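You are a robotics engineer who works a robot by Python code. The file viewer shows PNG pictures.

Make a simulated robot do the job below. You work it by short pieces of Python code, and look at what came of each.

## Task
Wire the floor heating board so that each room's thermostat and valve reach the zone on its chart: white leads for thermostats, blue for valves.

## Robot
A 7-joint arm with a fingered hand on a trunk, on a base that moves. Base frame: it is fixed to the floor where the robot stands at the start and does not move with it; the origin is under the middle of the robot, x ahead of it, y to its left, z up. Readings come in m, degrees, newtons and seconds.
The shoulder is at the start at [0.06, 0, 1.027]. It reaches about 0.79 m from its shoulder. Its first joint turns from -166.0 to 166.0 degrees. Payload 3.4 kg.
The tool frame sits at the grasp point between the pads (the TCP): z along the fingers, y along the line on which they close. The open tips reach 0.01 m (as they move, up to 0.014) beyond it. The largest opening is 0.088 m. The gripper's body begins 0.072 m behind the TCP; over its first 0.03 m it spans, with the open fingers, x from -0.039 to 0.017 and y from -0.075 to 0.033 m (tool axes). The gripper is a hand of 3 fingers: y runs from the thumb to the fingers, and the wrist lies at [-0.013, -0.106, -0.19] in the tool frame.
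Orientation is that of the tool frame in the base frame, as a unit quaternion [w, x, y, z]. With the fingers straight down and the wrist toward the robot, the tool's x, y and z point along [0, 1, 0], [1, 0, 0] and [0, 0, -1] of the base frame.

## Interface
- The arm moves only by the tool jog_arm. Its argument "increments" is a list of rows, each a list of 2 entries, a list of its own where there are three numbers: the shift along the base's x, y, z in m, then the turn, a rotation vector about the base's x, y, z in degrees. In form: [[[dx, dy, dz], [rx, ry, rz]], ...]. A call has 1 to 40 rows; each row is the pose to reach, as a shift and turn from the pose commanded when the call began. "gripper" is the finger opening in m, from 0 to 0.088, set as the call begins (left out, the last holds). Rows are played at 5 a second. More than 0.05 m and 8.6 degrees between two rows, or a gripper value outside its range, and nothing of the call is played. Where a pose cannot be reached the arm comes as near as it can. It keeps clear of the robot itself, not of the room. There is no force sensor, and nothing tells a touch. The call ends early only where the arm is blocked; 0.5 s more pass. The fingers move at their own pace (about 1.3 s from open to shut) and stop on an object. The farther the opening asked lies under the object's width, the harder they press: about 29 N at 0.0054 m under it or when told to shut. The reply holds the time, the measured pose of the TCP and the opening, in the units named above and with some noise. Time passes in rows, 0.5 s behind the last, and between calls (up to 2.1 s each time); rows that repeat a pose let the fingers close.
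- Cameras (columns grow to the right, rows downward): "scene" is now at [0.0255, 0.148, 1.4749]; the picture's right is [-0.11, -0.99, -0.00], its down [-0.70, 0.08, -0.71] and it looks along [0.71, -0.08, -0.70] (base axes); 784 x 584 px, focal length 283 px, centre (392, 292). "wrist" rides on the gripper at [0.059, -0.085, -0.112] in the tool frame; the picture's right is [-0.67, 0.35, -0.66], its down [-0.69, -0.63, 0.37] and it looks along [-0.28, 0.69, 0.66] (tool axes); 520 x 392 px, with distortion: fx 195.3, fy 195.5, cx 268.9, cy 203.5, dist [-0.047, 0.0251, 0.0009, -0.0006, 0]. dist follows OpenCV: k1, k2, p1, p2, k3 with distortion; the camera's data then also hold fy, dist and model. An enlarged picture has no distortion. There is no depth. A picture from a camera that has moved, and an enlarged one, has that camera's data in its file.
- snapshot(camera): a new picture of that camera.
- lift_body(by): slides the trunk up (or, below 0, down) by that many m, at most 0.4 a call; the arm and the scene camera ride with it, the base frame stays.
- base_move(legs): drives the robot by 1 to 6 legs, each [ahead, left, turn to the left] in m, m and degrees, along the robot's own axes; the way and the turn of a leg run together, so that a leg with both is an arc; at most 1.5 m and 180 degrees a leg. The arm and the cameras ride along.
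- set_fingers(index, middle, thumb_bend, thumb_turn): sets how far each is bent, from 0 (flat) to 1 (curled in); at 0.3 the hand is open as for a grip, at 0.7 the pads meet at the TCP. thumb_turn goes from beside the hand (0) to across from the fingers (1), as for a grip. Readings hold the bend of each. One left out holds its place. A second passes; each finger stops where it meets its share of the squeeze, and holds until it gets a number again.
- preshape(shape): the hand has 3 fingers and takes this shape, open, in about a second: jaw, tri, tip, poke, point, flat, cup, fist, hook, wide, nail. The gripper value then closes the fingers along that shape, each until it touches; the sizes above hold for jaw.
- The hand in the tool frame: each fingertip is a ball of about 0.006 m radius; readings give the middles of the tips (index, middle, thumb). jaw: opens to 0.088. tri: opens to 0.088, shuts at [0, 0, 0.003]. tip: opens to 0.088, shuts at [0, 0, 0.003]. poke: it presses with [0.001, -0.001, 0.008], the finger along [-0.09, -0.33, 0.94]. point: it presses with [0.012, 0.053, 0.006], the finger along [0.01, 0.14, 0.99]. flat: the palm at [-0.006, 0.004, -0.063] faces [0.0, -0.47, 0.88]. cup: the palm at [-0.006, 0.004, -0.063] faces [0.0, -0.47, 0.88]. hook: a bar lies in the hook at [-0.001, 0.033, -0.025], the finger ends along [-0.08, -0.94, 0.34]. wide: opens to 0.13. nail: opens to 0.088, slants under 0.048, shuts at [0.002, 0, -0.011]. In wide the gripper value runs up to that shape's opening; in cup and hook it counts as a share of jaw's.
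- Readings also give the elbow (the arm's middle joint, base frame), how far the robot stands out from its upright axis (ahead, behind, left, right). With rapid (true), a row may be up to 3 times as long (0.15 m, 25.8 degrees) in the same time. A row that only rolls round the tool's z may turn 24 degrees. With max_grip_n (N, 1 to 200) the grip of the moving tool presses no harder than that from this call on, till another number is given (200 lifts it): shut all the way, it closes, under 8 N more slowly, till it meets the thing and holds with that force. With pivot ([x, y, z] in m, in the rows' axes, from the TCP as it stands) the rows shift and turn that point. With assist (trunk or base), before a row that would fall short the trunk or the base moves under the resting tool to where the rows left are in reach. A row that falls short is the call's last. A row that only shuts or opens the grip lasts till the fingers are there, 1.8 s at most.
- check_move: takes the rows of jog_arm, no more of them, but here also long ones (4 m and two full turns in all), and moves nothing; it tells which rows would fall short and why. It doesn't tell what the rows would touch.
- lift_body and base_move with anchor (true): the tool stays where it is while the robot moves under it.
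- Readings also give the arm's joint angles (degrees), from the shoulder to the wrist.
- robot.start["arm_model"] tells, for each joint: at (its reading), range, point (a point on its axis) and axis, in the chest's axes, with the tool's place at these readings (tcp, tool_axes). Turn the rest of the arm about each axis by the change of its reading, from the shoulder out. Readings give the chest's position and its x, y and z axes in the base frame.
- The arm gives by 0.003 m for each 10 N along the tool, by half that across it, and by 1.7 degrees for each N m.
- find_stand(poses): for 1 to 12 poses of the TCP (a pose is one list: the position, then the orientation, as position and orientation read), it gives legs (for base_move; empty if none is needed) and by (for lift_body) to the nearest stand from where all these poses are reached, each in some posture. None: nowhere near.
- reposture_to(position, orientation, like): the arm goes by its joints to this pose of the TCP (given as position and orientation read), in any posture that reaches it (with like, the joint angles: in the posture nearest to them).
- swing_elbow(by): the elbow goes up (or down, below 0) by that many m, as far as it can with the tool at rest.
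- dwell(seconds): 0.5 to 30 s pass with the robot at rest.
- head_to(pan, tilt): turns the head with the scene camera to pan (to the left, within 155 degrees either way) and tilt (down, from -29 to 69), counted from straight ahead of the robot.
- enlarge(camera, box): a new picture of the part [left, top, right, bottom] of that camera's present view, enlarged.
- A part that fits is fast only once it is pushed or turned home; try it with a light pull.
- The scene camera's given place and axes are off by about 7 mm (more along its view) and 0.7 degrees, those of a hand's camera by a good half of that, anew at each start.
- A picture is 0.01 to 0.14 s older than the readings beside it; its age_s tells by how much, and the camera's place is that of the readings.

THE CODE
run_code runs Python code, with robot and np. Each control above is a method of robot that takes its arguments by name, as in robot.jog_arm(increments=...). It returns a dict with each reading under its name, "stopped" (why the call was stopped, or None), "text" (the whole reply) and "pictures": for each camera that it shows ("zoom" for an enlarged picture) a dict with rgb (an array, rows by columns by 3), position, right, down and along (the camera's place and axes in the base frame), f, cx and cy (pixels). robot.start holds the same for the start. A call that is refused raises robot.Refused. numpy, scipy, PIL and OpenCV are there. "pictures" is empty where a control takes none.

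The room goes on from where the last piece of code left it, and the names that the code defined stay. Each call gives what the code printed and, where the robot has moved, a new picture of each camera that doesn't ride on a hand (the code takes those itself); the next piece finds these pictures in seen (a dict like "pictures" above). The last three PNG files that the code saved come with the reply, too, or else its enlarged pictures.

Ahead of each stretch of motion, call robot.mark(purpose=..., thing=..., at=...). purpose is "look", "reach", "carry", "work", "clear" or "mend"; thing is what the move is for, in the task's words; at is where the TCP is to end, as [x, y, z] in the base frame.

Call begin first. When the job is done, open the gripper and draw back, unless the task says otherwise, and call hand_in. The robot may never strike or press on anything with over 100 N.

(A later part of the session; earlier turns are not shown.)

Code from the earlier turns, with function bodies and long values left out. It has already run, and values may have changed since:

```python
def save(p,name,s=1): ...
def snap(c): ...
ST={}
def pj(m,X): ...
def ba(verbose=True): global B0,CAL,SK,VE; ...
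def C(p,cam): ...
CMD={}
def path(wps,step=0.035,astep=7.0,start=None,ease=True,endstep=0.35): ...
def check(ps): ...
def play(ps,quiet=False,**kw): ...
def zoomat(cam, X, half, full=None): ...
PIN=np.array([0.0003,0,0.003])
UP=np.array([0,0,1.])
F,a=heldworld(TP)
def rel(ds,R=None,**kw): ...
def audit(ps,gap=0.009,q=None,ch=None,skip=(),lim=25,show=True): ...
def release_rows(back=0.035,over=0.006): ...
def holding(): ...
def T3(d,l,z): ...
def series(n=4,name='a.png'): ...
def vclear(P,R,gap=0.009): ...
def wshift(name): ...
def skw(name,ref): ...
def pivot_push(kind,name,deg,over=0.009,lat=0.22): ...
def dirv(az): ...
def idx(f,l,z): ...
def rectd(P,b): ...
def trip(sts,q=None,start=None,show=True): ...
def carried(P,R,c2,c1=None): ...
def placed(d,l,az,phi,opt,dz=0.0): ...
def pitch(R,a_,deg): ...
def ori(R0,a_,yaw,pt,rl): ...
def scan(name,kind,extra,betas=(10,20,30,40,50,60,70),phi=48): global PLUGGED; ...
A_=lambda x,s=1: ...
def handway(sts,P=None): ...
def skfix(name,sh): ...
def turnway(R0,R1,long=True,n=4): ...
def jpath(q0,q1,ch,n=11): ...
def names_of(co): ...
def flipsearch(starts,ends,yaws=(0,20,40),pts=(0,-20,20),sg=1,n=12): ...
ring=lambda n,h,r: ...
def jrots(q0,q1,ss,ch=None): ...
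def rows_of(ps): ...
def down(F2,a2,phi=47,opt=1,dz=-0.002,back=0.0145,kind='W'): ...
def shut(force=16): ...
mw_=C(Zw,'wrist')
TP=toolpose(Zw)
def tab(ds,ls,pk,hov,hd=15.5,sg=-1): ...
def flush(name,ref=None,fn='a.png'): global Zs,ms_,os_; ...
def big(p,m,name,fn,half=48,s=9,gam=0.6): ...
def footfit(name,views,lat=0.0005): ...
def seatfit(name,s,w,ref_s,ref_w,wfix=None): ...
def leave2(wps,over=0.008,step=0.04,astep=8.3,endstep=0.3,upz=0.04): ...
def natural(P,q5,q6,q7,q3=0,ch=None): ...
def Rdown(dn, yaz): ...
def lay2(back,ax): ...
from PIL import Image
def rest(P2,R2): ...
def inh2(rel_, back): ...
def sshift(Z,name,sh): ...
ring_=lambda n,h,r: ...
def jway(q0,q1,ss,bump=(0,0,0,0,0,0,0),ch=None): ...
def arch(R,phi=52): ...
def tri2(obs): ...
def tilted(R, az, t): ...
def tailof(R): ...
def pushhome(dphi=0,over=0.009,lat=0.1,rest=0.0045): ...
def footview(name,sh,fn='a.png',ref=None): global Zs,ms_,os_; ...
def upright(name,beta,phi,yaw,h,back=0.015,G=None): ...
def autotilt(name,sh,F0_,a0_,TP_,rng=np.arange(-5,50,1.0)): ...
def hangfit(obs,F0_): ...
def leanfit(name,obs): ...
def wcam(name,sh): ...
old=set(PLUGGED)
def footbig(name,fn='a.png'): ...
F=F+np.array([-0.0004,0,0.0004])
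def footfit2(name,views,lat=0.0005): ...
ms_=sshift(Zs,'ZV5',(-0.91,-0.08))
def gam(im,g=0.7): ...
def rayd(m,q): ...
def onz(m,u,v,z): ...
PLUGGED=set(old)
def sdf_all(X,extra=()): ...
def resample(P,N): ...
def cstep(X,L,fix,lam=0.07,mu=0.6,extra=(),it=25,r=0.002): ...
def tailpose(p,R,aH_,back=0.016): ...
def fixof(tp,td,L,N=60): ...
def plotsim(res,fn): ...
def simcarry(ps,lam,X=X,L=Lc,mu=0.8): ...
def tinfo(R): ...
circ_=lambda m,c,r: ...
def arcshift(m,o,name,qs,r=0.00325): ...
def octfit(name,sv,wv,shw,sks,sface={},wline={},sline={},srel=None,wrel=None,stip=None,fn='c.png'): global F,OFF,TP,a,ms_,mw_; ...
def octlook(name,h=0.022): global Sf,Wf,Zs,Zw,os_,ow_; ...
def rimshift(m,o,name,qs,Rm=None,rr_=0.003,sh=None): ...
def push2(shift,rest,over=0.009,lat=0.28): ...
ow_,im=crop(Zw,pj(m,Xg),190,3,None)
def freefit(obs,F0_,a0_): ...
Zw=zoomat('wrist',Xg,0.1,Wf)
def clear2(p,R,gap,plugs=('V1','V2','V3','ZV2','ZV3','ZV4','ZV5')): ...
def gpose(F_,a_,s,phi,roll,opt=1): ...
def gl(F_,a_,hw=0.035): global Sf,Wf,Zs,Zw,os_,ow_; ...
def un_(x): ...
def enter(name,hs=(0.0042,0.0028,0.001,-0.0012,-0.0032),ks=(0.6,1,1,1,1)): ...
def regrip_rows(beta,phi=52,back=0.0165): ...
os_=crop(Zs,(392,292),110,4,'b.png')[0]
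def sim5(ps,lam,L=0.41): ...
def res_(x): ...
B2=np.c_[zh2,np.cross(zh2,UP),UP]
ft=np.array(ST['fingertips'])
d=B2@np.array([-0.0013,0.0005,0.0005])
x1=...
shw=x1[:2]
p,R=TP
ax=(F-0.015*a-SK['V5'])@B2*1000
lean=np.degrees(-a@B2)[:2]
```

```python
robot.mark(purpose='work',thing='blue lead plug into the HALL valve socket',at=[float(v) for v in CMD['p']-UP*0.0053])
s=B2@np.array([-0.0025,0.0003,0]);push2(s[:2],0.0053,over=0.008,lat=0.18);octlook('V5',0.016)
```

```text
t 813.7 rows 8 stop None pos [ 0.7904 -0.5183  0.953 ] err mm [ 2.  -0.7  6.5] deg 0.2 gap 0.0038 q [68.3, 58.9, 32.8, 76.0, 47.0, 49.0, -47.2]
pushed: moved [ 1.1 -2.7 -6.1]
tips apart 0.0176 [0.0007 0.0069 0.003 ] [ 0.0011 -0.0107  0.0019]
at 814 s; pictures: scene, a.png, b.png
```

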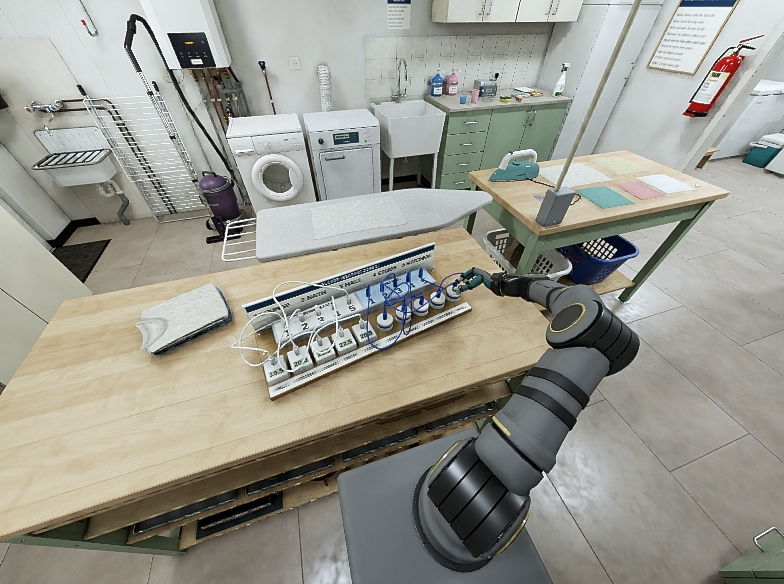

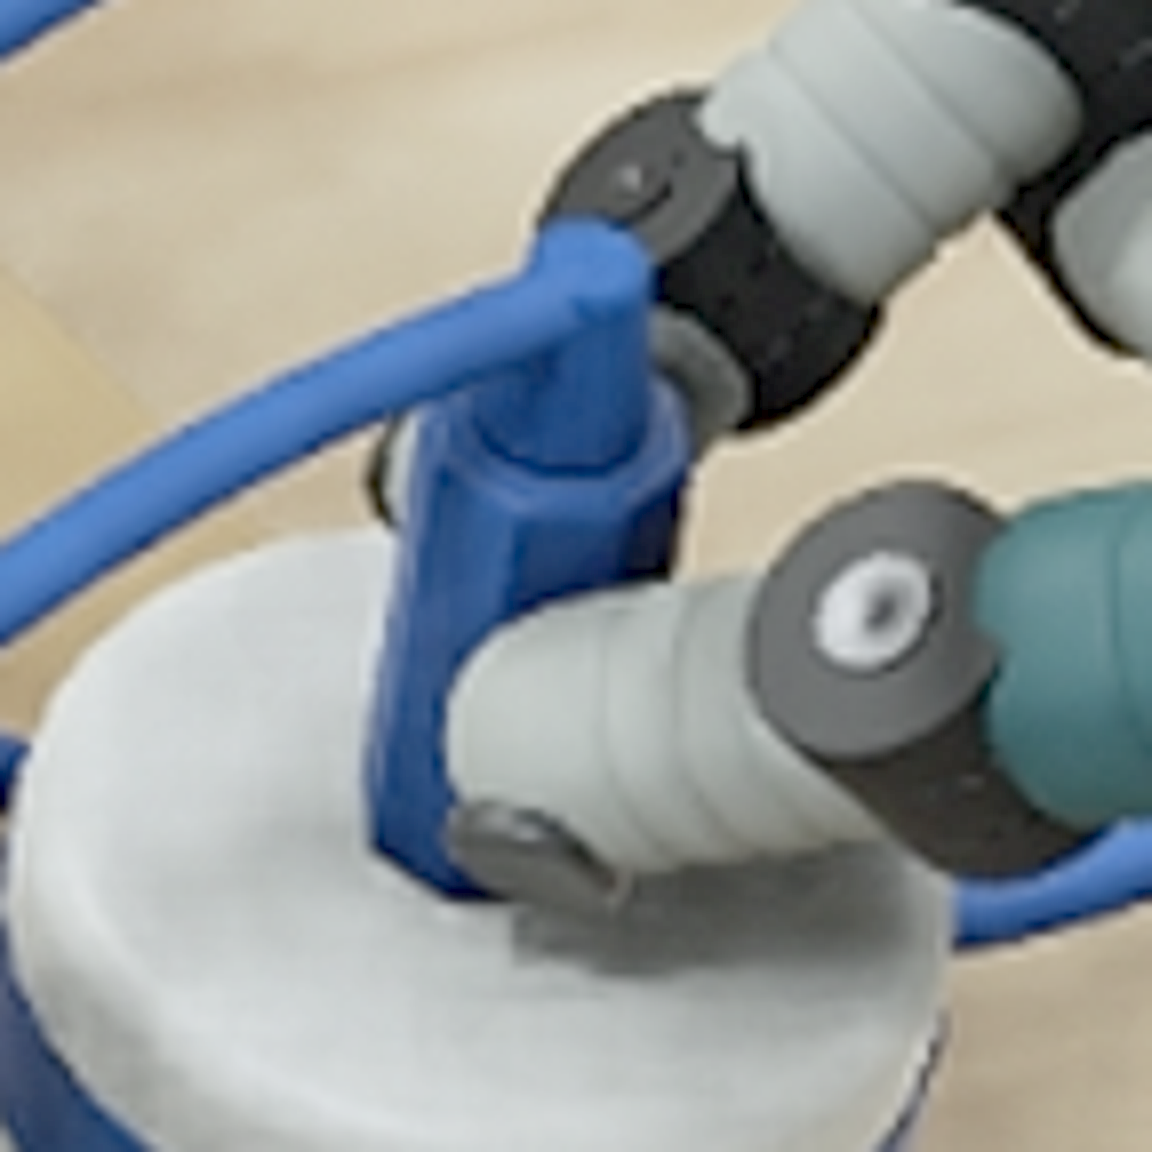

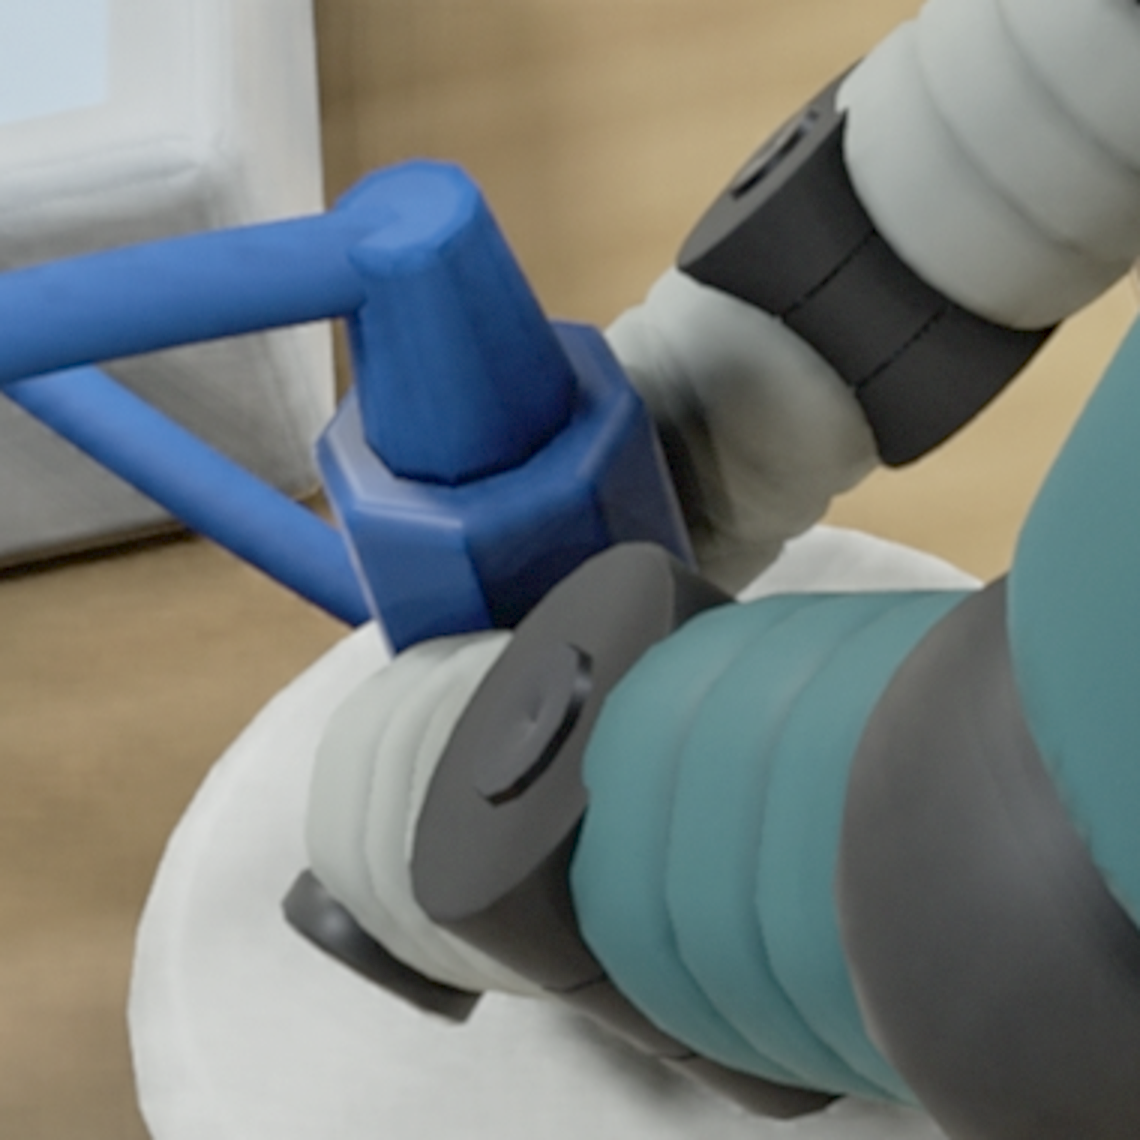

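```python
x1=rimshift(C(Zw,'wrist'),ow_,'V5',[(820,525),(845,528),(925,553),(980,582),(375,620),(345,635),(280,690),(213,765),(168,845),(140,925),(129,1015),(138,1105)],Rm=0.0188);shw=x1[:2]
octfit('V5',{2:(517,527),3:(632,520),4:(693,462),5:(682,390)},{1:(316,448),2:(349,527),3:(467,543),4:(593,490),5:(646,402),6:(598,325)},shw,(-1.5,-0.42,0),sface={0:(365,772),1:(372,848),2:(452,897)},wline={2:(394,655),3:(494,628),4:(612,547),5:(695,565)},srel=(592,260),wrel=(412,215))
print('face',(F-SK['V5'])*1000,'lean',np.degrees(-a@B2)[:2])
rows,last=release_rows(back=0.03,over=0.006);R0=rows[0][1]
Pe=T3(0.13,-1.22,1.1)
ps=rows+path([(last[0]+T3(-0.008,0,0)-T3(0,0,0),R0),(T3(0.2,-1.2,1.025),R0),(Pe,R0)],start=rows[-1]);Q=audit(ps,gap=0.022,skip=('V5',));print(check(ps))
```

```text
shift [-0.8275  0.9836  0.0195] [-0.01  0.08  0.06 -0.02 -0.12  0.07 -0.    0.02 -0.06 -0.05 -0.    0.16]
res [-0.7  0.5  0.9 -1.8 -0.2 -0.7  0.7  0.2  0.3 -0.1 -1.4  0.5 -0.2 -0.1  0.4  0.8 -1.1  0.2 -0.   0.1 -0.2  0.9 -0.5  0.6 -0.  -0.6  0.9  0.1 -1.4 -0.4  1.3
 -0.6 -0.1 -0.1 -1.1 -0.6]
r 6.43 back -25.3 sd mm [0.18 0.12 0.17] deg [0.4 0.3]
pin end - socket mm [ 0.0661 -0.3101 -9.4953] axis [ 0.0055 -0.0339 -0.9994] phi 56.1 yaw 0.1 pinch behind 0.0134
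vertex az mod 45: 18.4, tool y az mod 45: 42.8
face [ 0.0143  0.0121 -0.0009] lean [ 1.9289 -0.3917]
rows 12 end q [ 88.  34.  32.  85.  48.  72. -41.] err 0.0000 margin 43 max dq 5 min|q6| 49 {'valves': (6.1, 'tip', 0)}
every row is in reach
fingertips at the last pose, as now bent (base frame): [[0.682, -0.603, 1.099], [0.671, -0.649, 1.123], [0.664, -0.603, 1.1]]
at 814 s; pictures: scene, c.png
```

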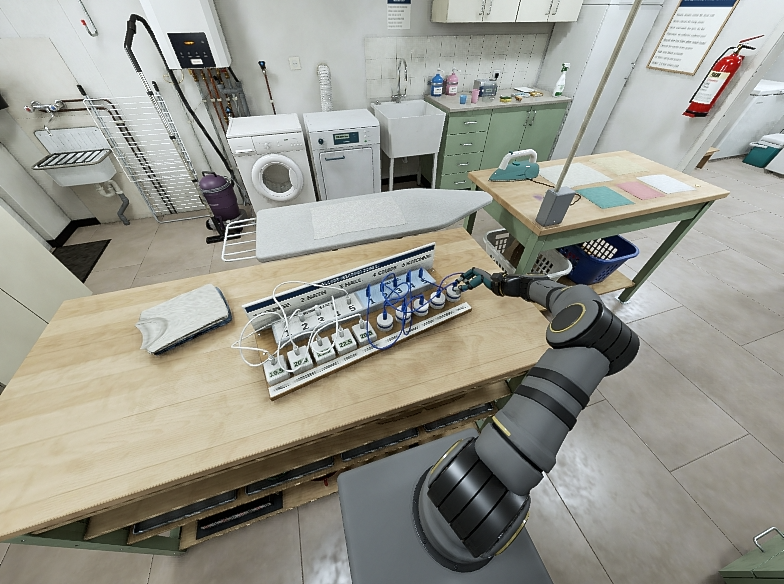

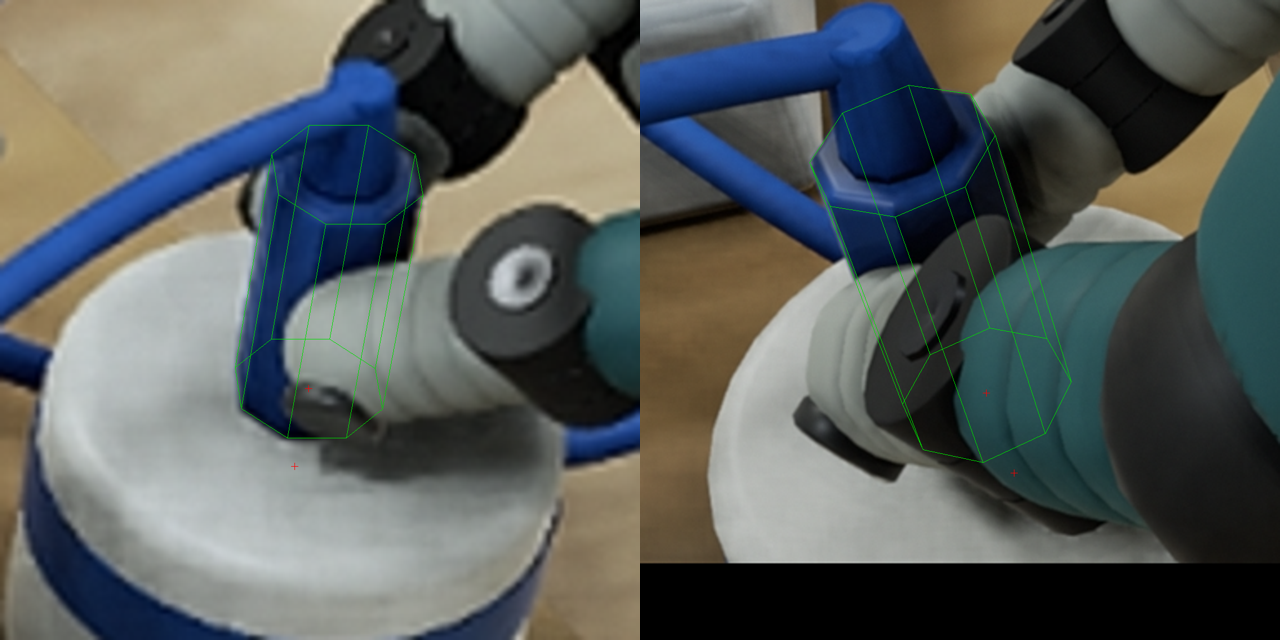

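```python
PLUGGED.add('V5');old.add('V5')
robot.mark(purpose='clear',thing='blue lead plug in the HALL valve socket',at=[float(v) for v in Pe])
play(ps[:7],gripper=0.022);play(ps[7:],gripper=0.08)
Sf=snap('scene');Wf=snap('wrist')
save(zoomat('scene',T3(0.26,-1.05,0.94),0.2,Sf),'a.png');save(zoomat('scene',T3(0.22,-0.72,0.94),0.2,Sf),'b.png');Image.fromarray(Wf['rgb']).resize((1040,784),Image.BICUBIC).save('c.png')
```

```text
t 815.6 rows 7 stop None pos [ 0.749 -0.563  1.011] err mm [ 1.3 -1.   1.3] deg 0.2 gap 0.0241 q [75.8, 49.1, 32.2, 80.0, 46.3, 57.6, -44.3]
t 817.1 rows 5 stop None pos [ 0.6733 -0.6057  1.1019] err mm [-0.2 -0.1  1.9] deg 0.2 gap 0.0795 q [87.4, 34.3, 32.1, 84.4, 47.3, 72.1, -41.0]
at 817 s; pictures: scene, a.png, b.png, c.png
```

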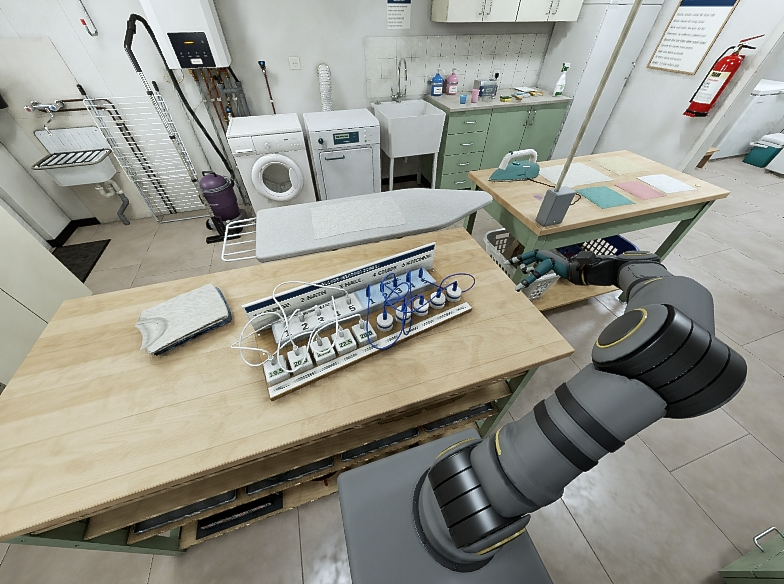

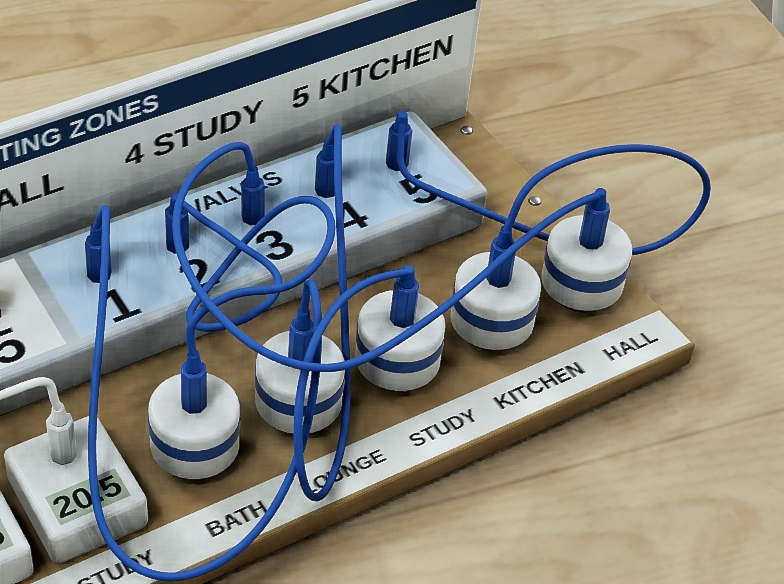

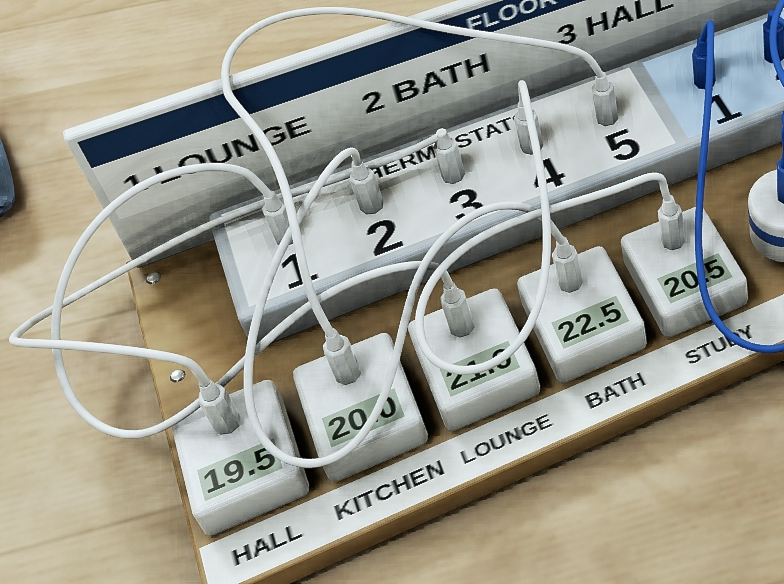

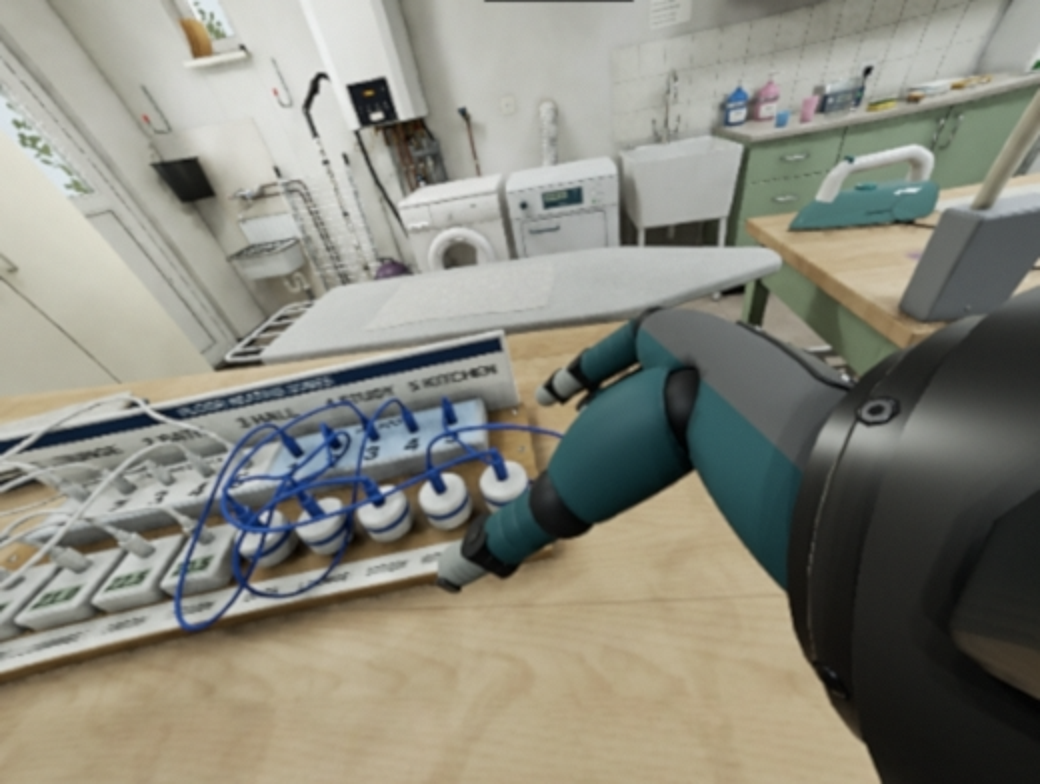

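```python
from PIL import Image
r=robot.snapshot(camera='scene')
print(r['text'][:900])
p=r['pictures']['scene']
Image.fromarray(np.asarray(p['rgb']).astype(np.uint8)).resize((1568,1168),Image.LANCZOS).save('final_scene.png')
print(list(SK.keys()))
def pj(p,X):
    d=np.array(X)-np.array(p['position'])
    z=d@np.array(p['along'])
    return np.array([p['cx']+p['f']*(d@np.array(p['right']))/z, p['cy']+p['f']*(d@np.array(p['down']))/z])
for n in SK: print(n,np.round(SK[n],3),np.round(pj(p,SK[n]),1))
import inspect
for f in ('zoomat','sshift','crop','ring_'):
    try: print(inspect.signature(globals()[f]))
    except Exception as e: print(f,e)
```

```text
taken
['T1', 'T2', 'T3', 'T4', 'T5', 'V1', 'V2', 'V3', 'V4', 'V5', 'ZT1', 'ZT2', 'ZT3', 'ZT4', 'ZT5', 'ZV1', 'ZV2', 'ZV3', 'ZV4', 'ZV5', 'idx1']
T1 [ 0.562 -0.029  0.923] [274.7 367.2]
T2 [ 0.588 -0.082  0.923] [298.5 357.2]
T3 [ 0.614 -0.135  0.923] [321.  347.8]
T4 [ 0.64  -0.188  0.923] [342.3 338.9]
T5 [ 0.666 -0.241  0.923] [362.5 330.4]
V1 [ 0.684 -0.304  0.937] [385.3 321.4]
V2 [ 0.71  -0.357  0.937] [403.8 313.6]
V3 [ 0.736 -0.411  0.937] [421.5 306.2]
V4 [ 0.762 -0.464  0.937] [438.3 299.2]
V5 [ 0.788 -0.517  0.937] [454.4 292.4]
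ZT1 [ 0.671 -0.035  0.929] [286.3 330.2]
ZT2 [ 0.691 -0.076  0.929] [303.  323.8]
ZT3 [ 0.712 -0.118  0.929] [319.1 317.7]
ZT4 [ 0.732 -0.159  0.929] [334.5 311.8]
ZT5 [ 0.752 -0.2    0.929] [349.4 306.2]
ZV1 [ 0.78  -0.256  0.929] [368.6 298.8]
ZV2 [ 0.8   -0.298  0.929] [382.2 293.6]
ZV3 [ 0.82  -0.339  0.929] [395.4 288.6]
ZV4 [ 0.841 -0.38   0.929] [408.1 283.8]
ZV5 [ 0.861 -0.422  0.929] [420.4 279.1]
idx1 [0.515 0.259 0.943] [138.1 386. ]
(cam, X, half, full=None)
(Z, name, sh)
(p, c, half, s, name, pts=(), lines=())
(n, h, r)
at 817 s; pictures: final_scene.png
```

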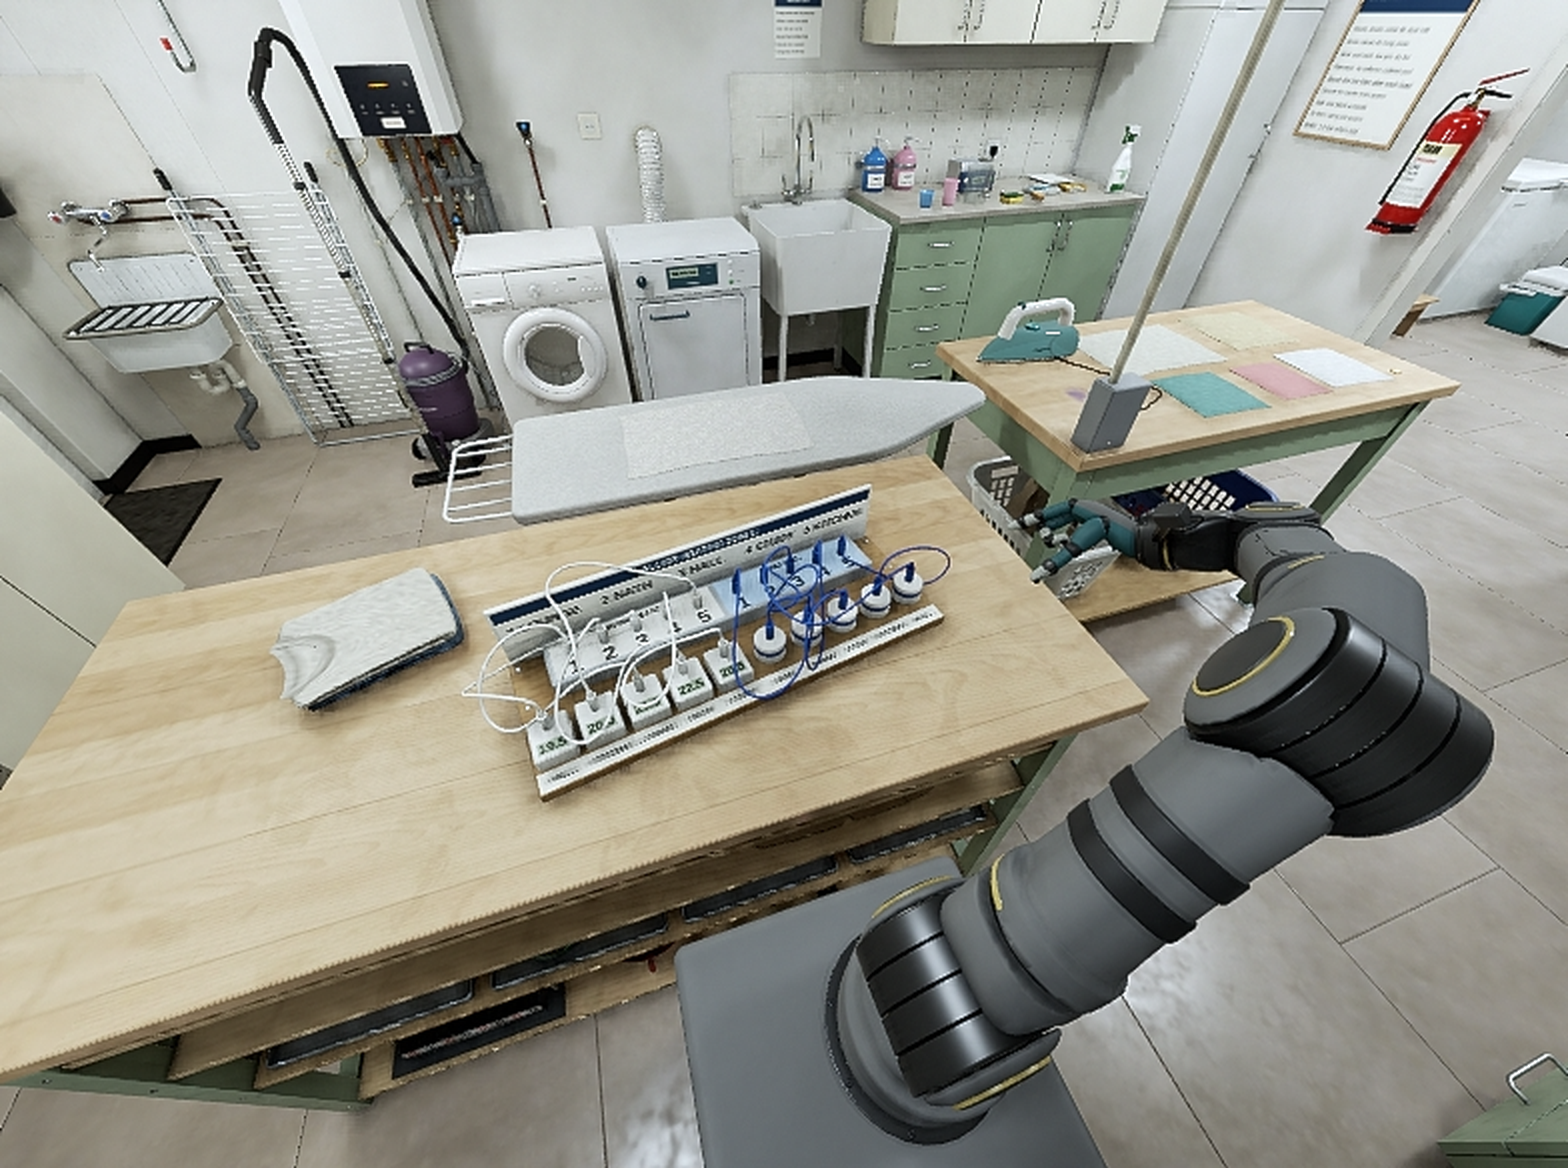

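```python
for nm,box in (('fin_left',[228,268,388,400]),('fin_right',[345,238,485,362])):
    r=robot.enlarge(camera='scene',box=box)
    z=r['pictures']['zoom']
    im=Image.fromarray(np.asarray(z['rgb']).astype(np.uint8))
    print(im.size)
    im.resize((im.size[0]*2,im.size[1]*2),Image.LANCZOS).save(nm+'.png')
```

```text
(784, 584)
(784, 584)
at 817 s; pictures: fin_left.png, fin_right.png
```

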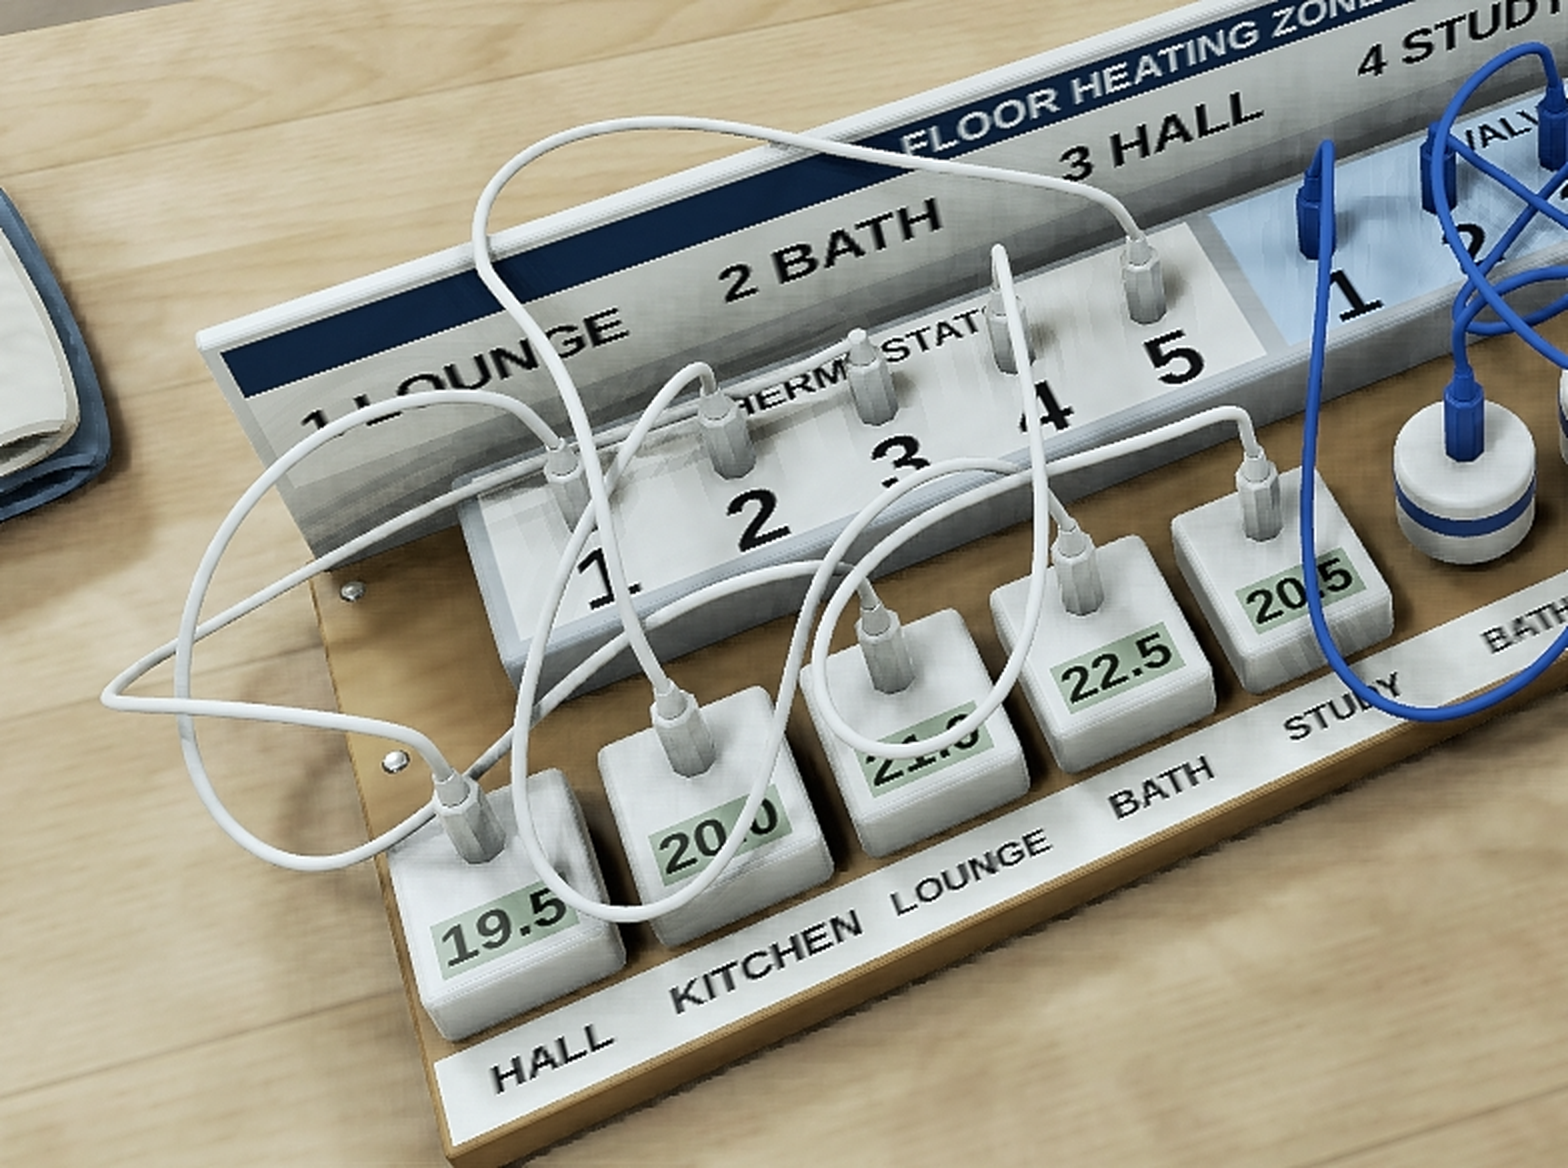

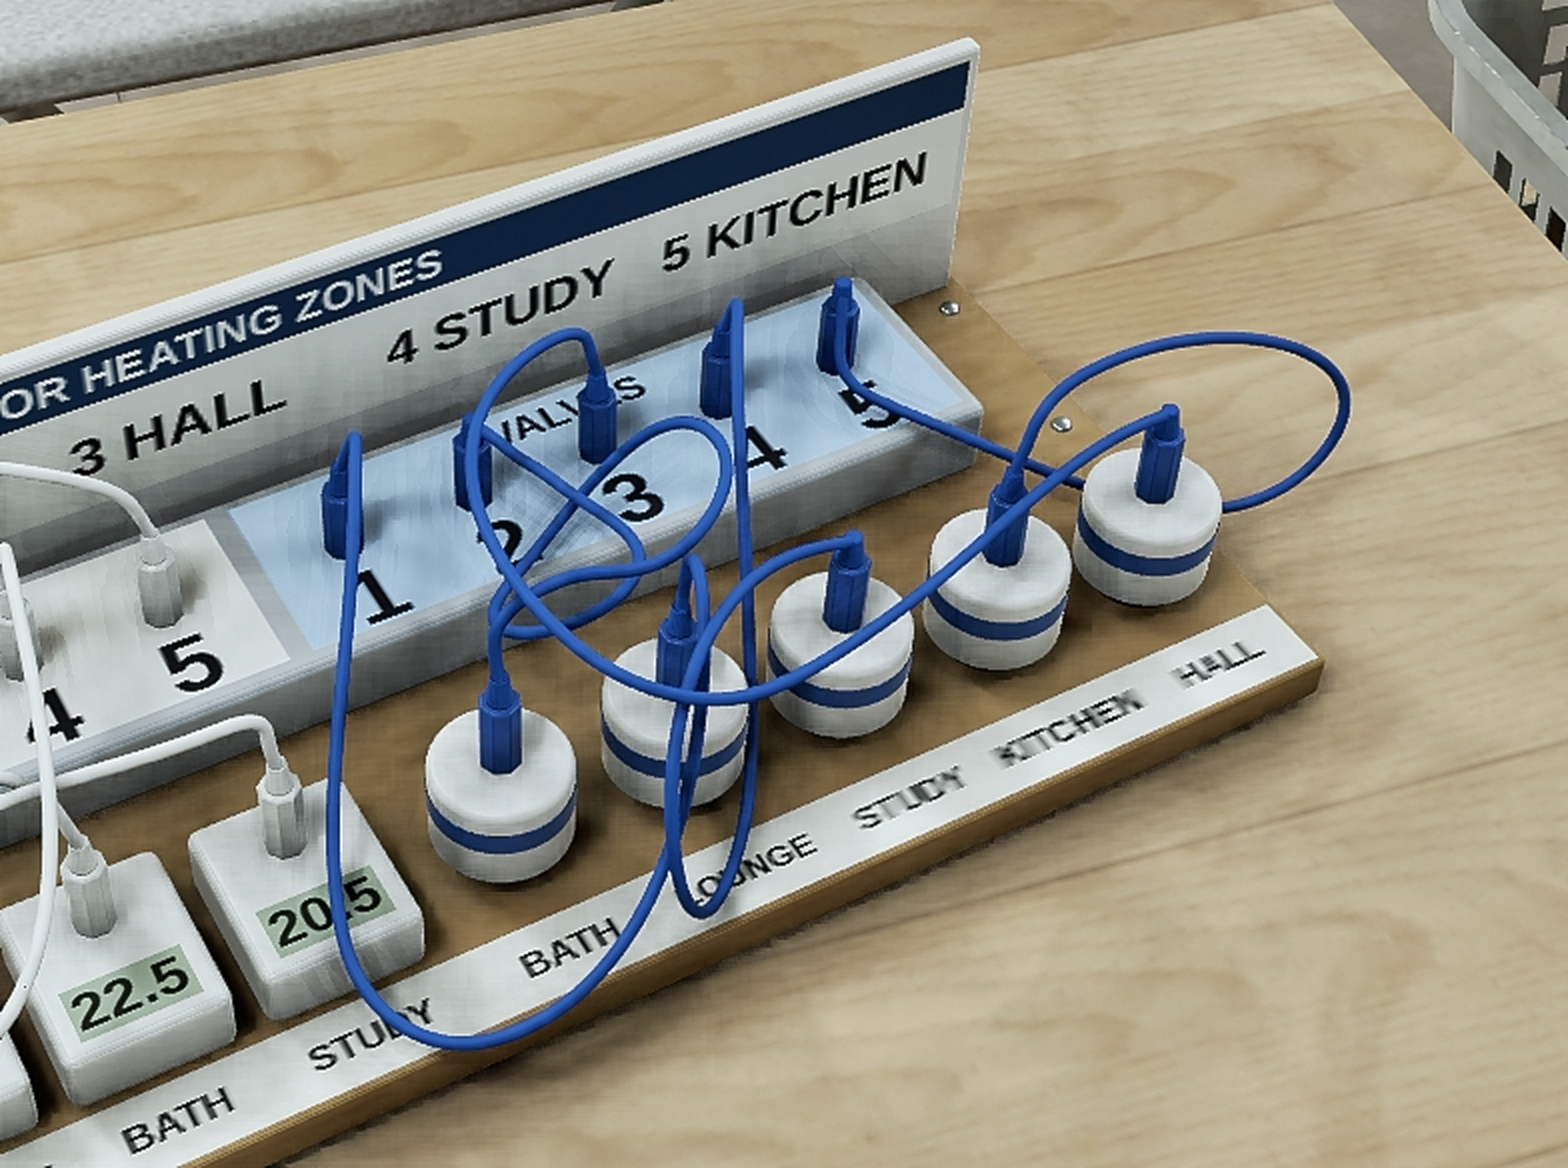

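```python
import cv2
def tile(n):
    Z=zoomat('scene',SK[n]+UP*0.02,0.05)
    if isinstance(Z,tuple): Z=Z[0]
    c=pj(Z,SK[n]+UP*0.012)
    s=Z['f']/((SK[n]-np.array(Z['position']))@np.array(Z['along']))
    h=int(0.030*s)
    img=np.asarray(Z['rgb']).astype(np.uint8)
    t=cv2.getRectSubPix(img,(2*h,2*h),(float(c[0]),float(c[1])))
    t=cv2.resize(t,(310,310),interpolation=cv2.INTER_CUBIC)
    cv2.putText(t,n,(5,22),cv2.FONT_HERSHEY_SIMPLEX,0.7,(255,0,0),2)
    return t
rows=[np.hstack([tile(f'{p_}{i}') for i in range(1,6)]) for p_ in ('ZT','T','ZV','V')]
Image.fromarray(np.vstack(rows)).save('fin_all.png')
```

```text
at 817 s; pictures: fin_all.png
```

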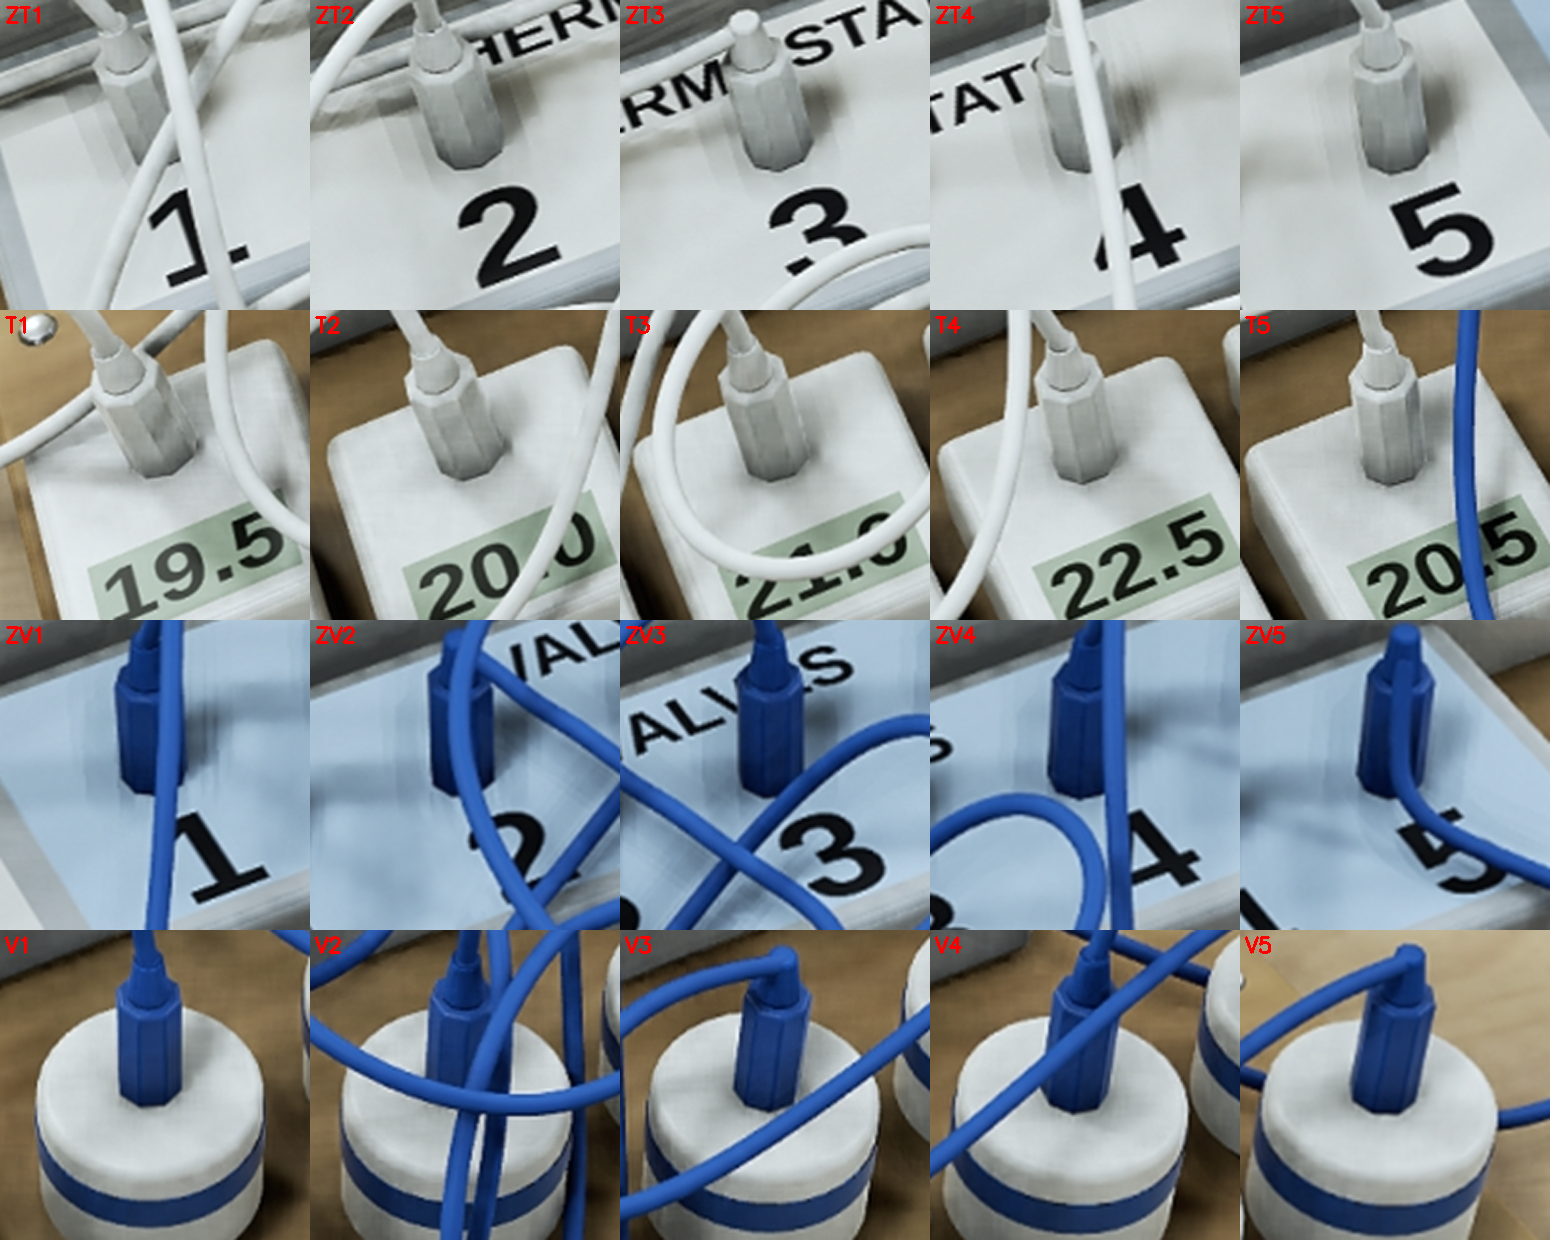

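Request:
hand_in()

```text
Handed in.
```

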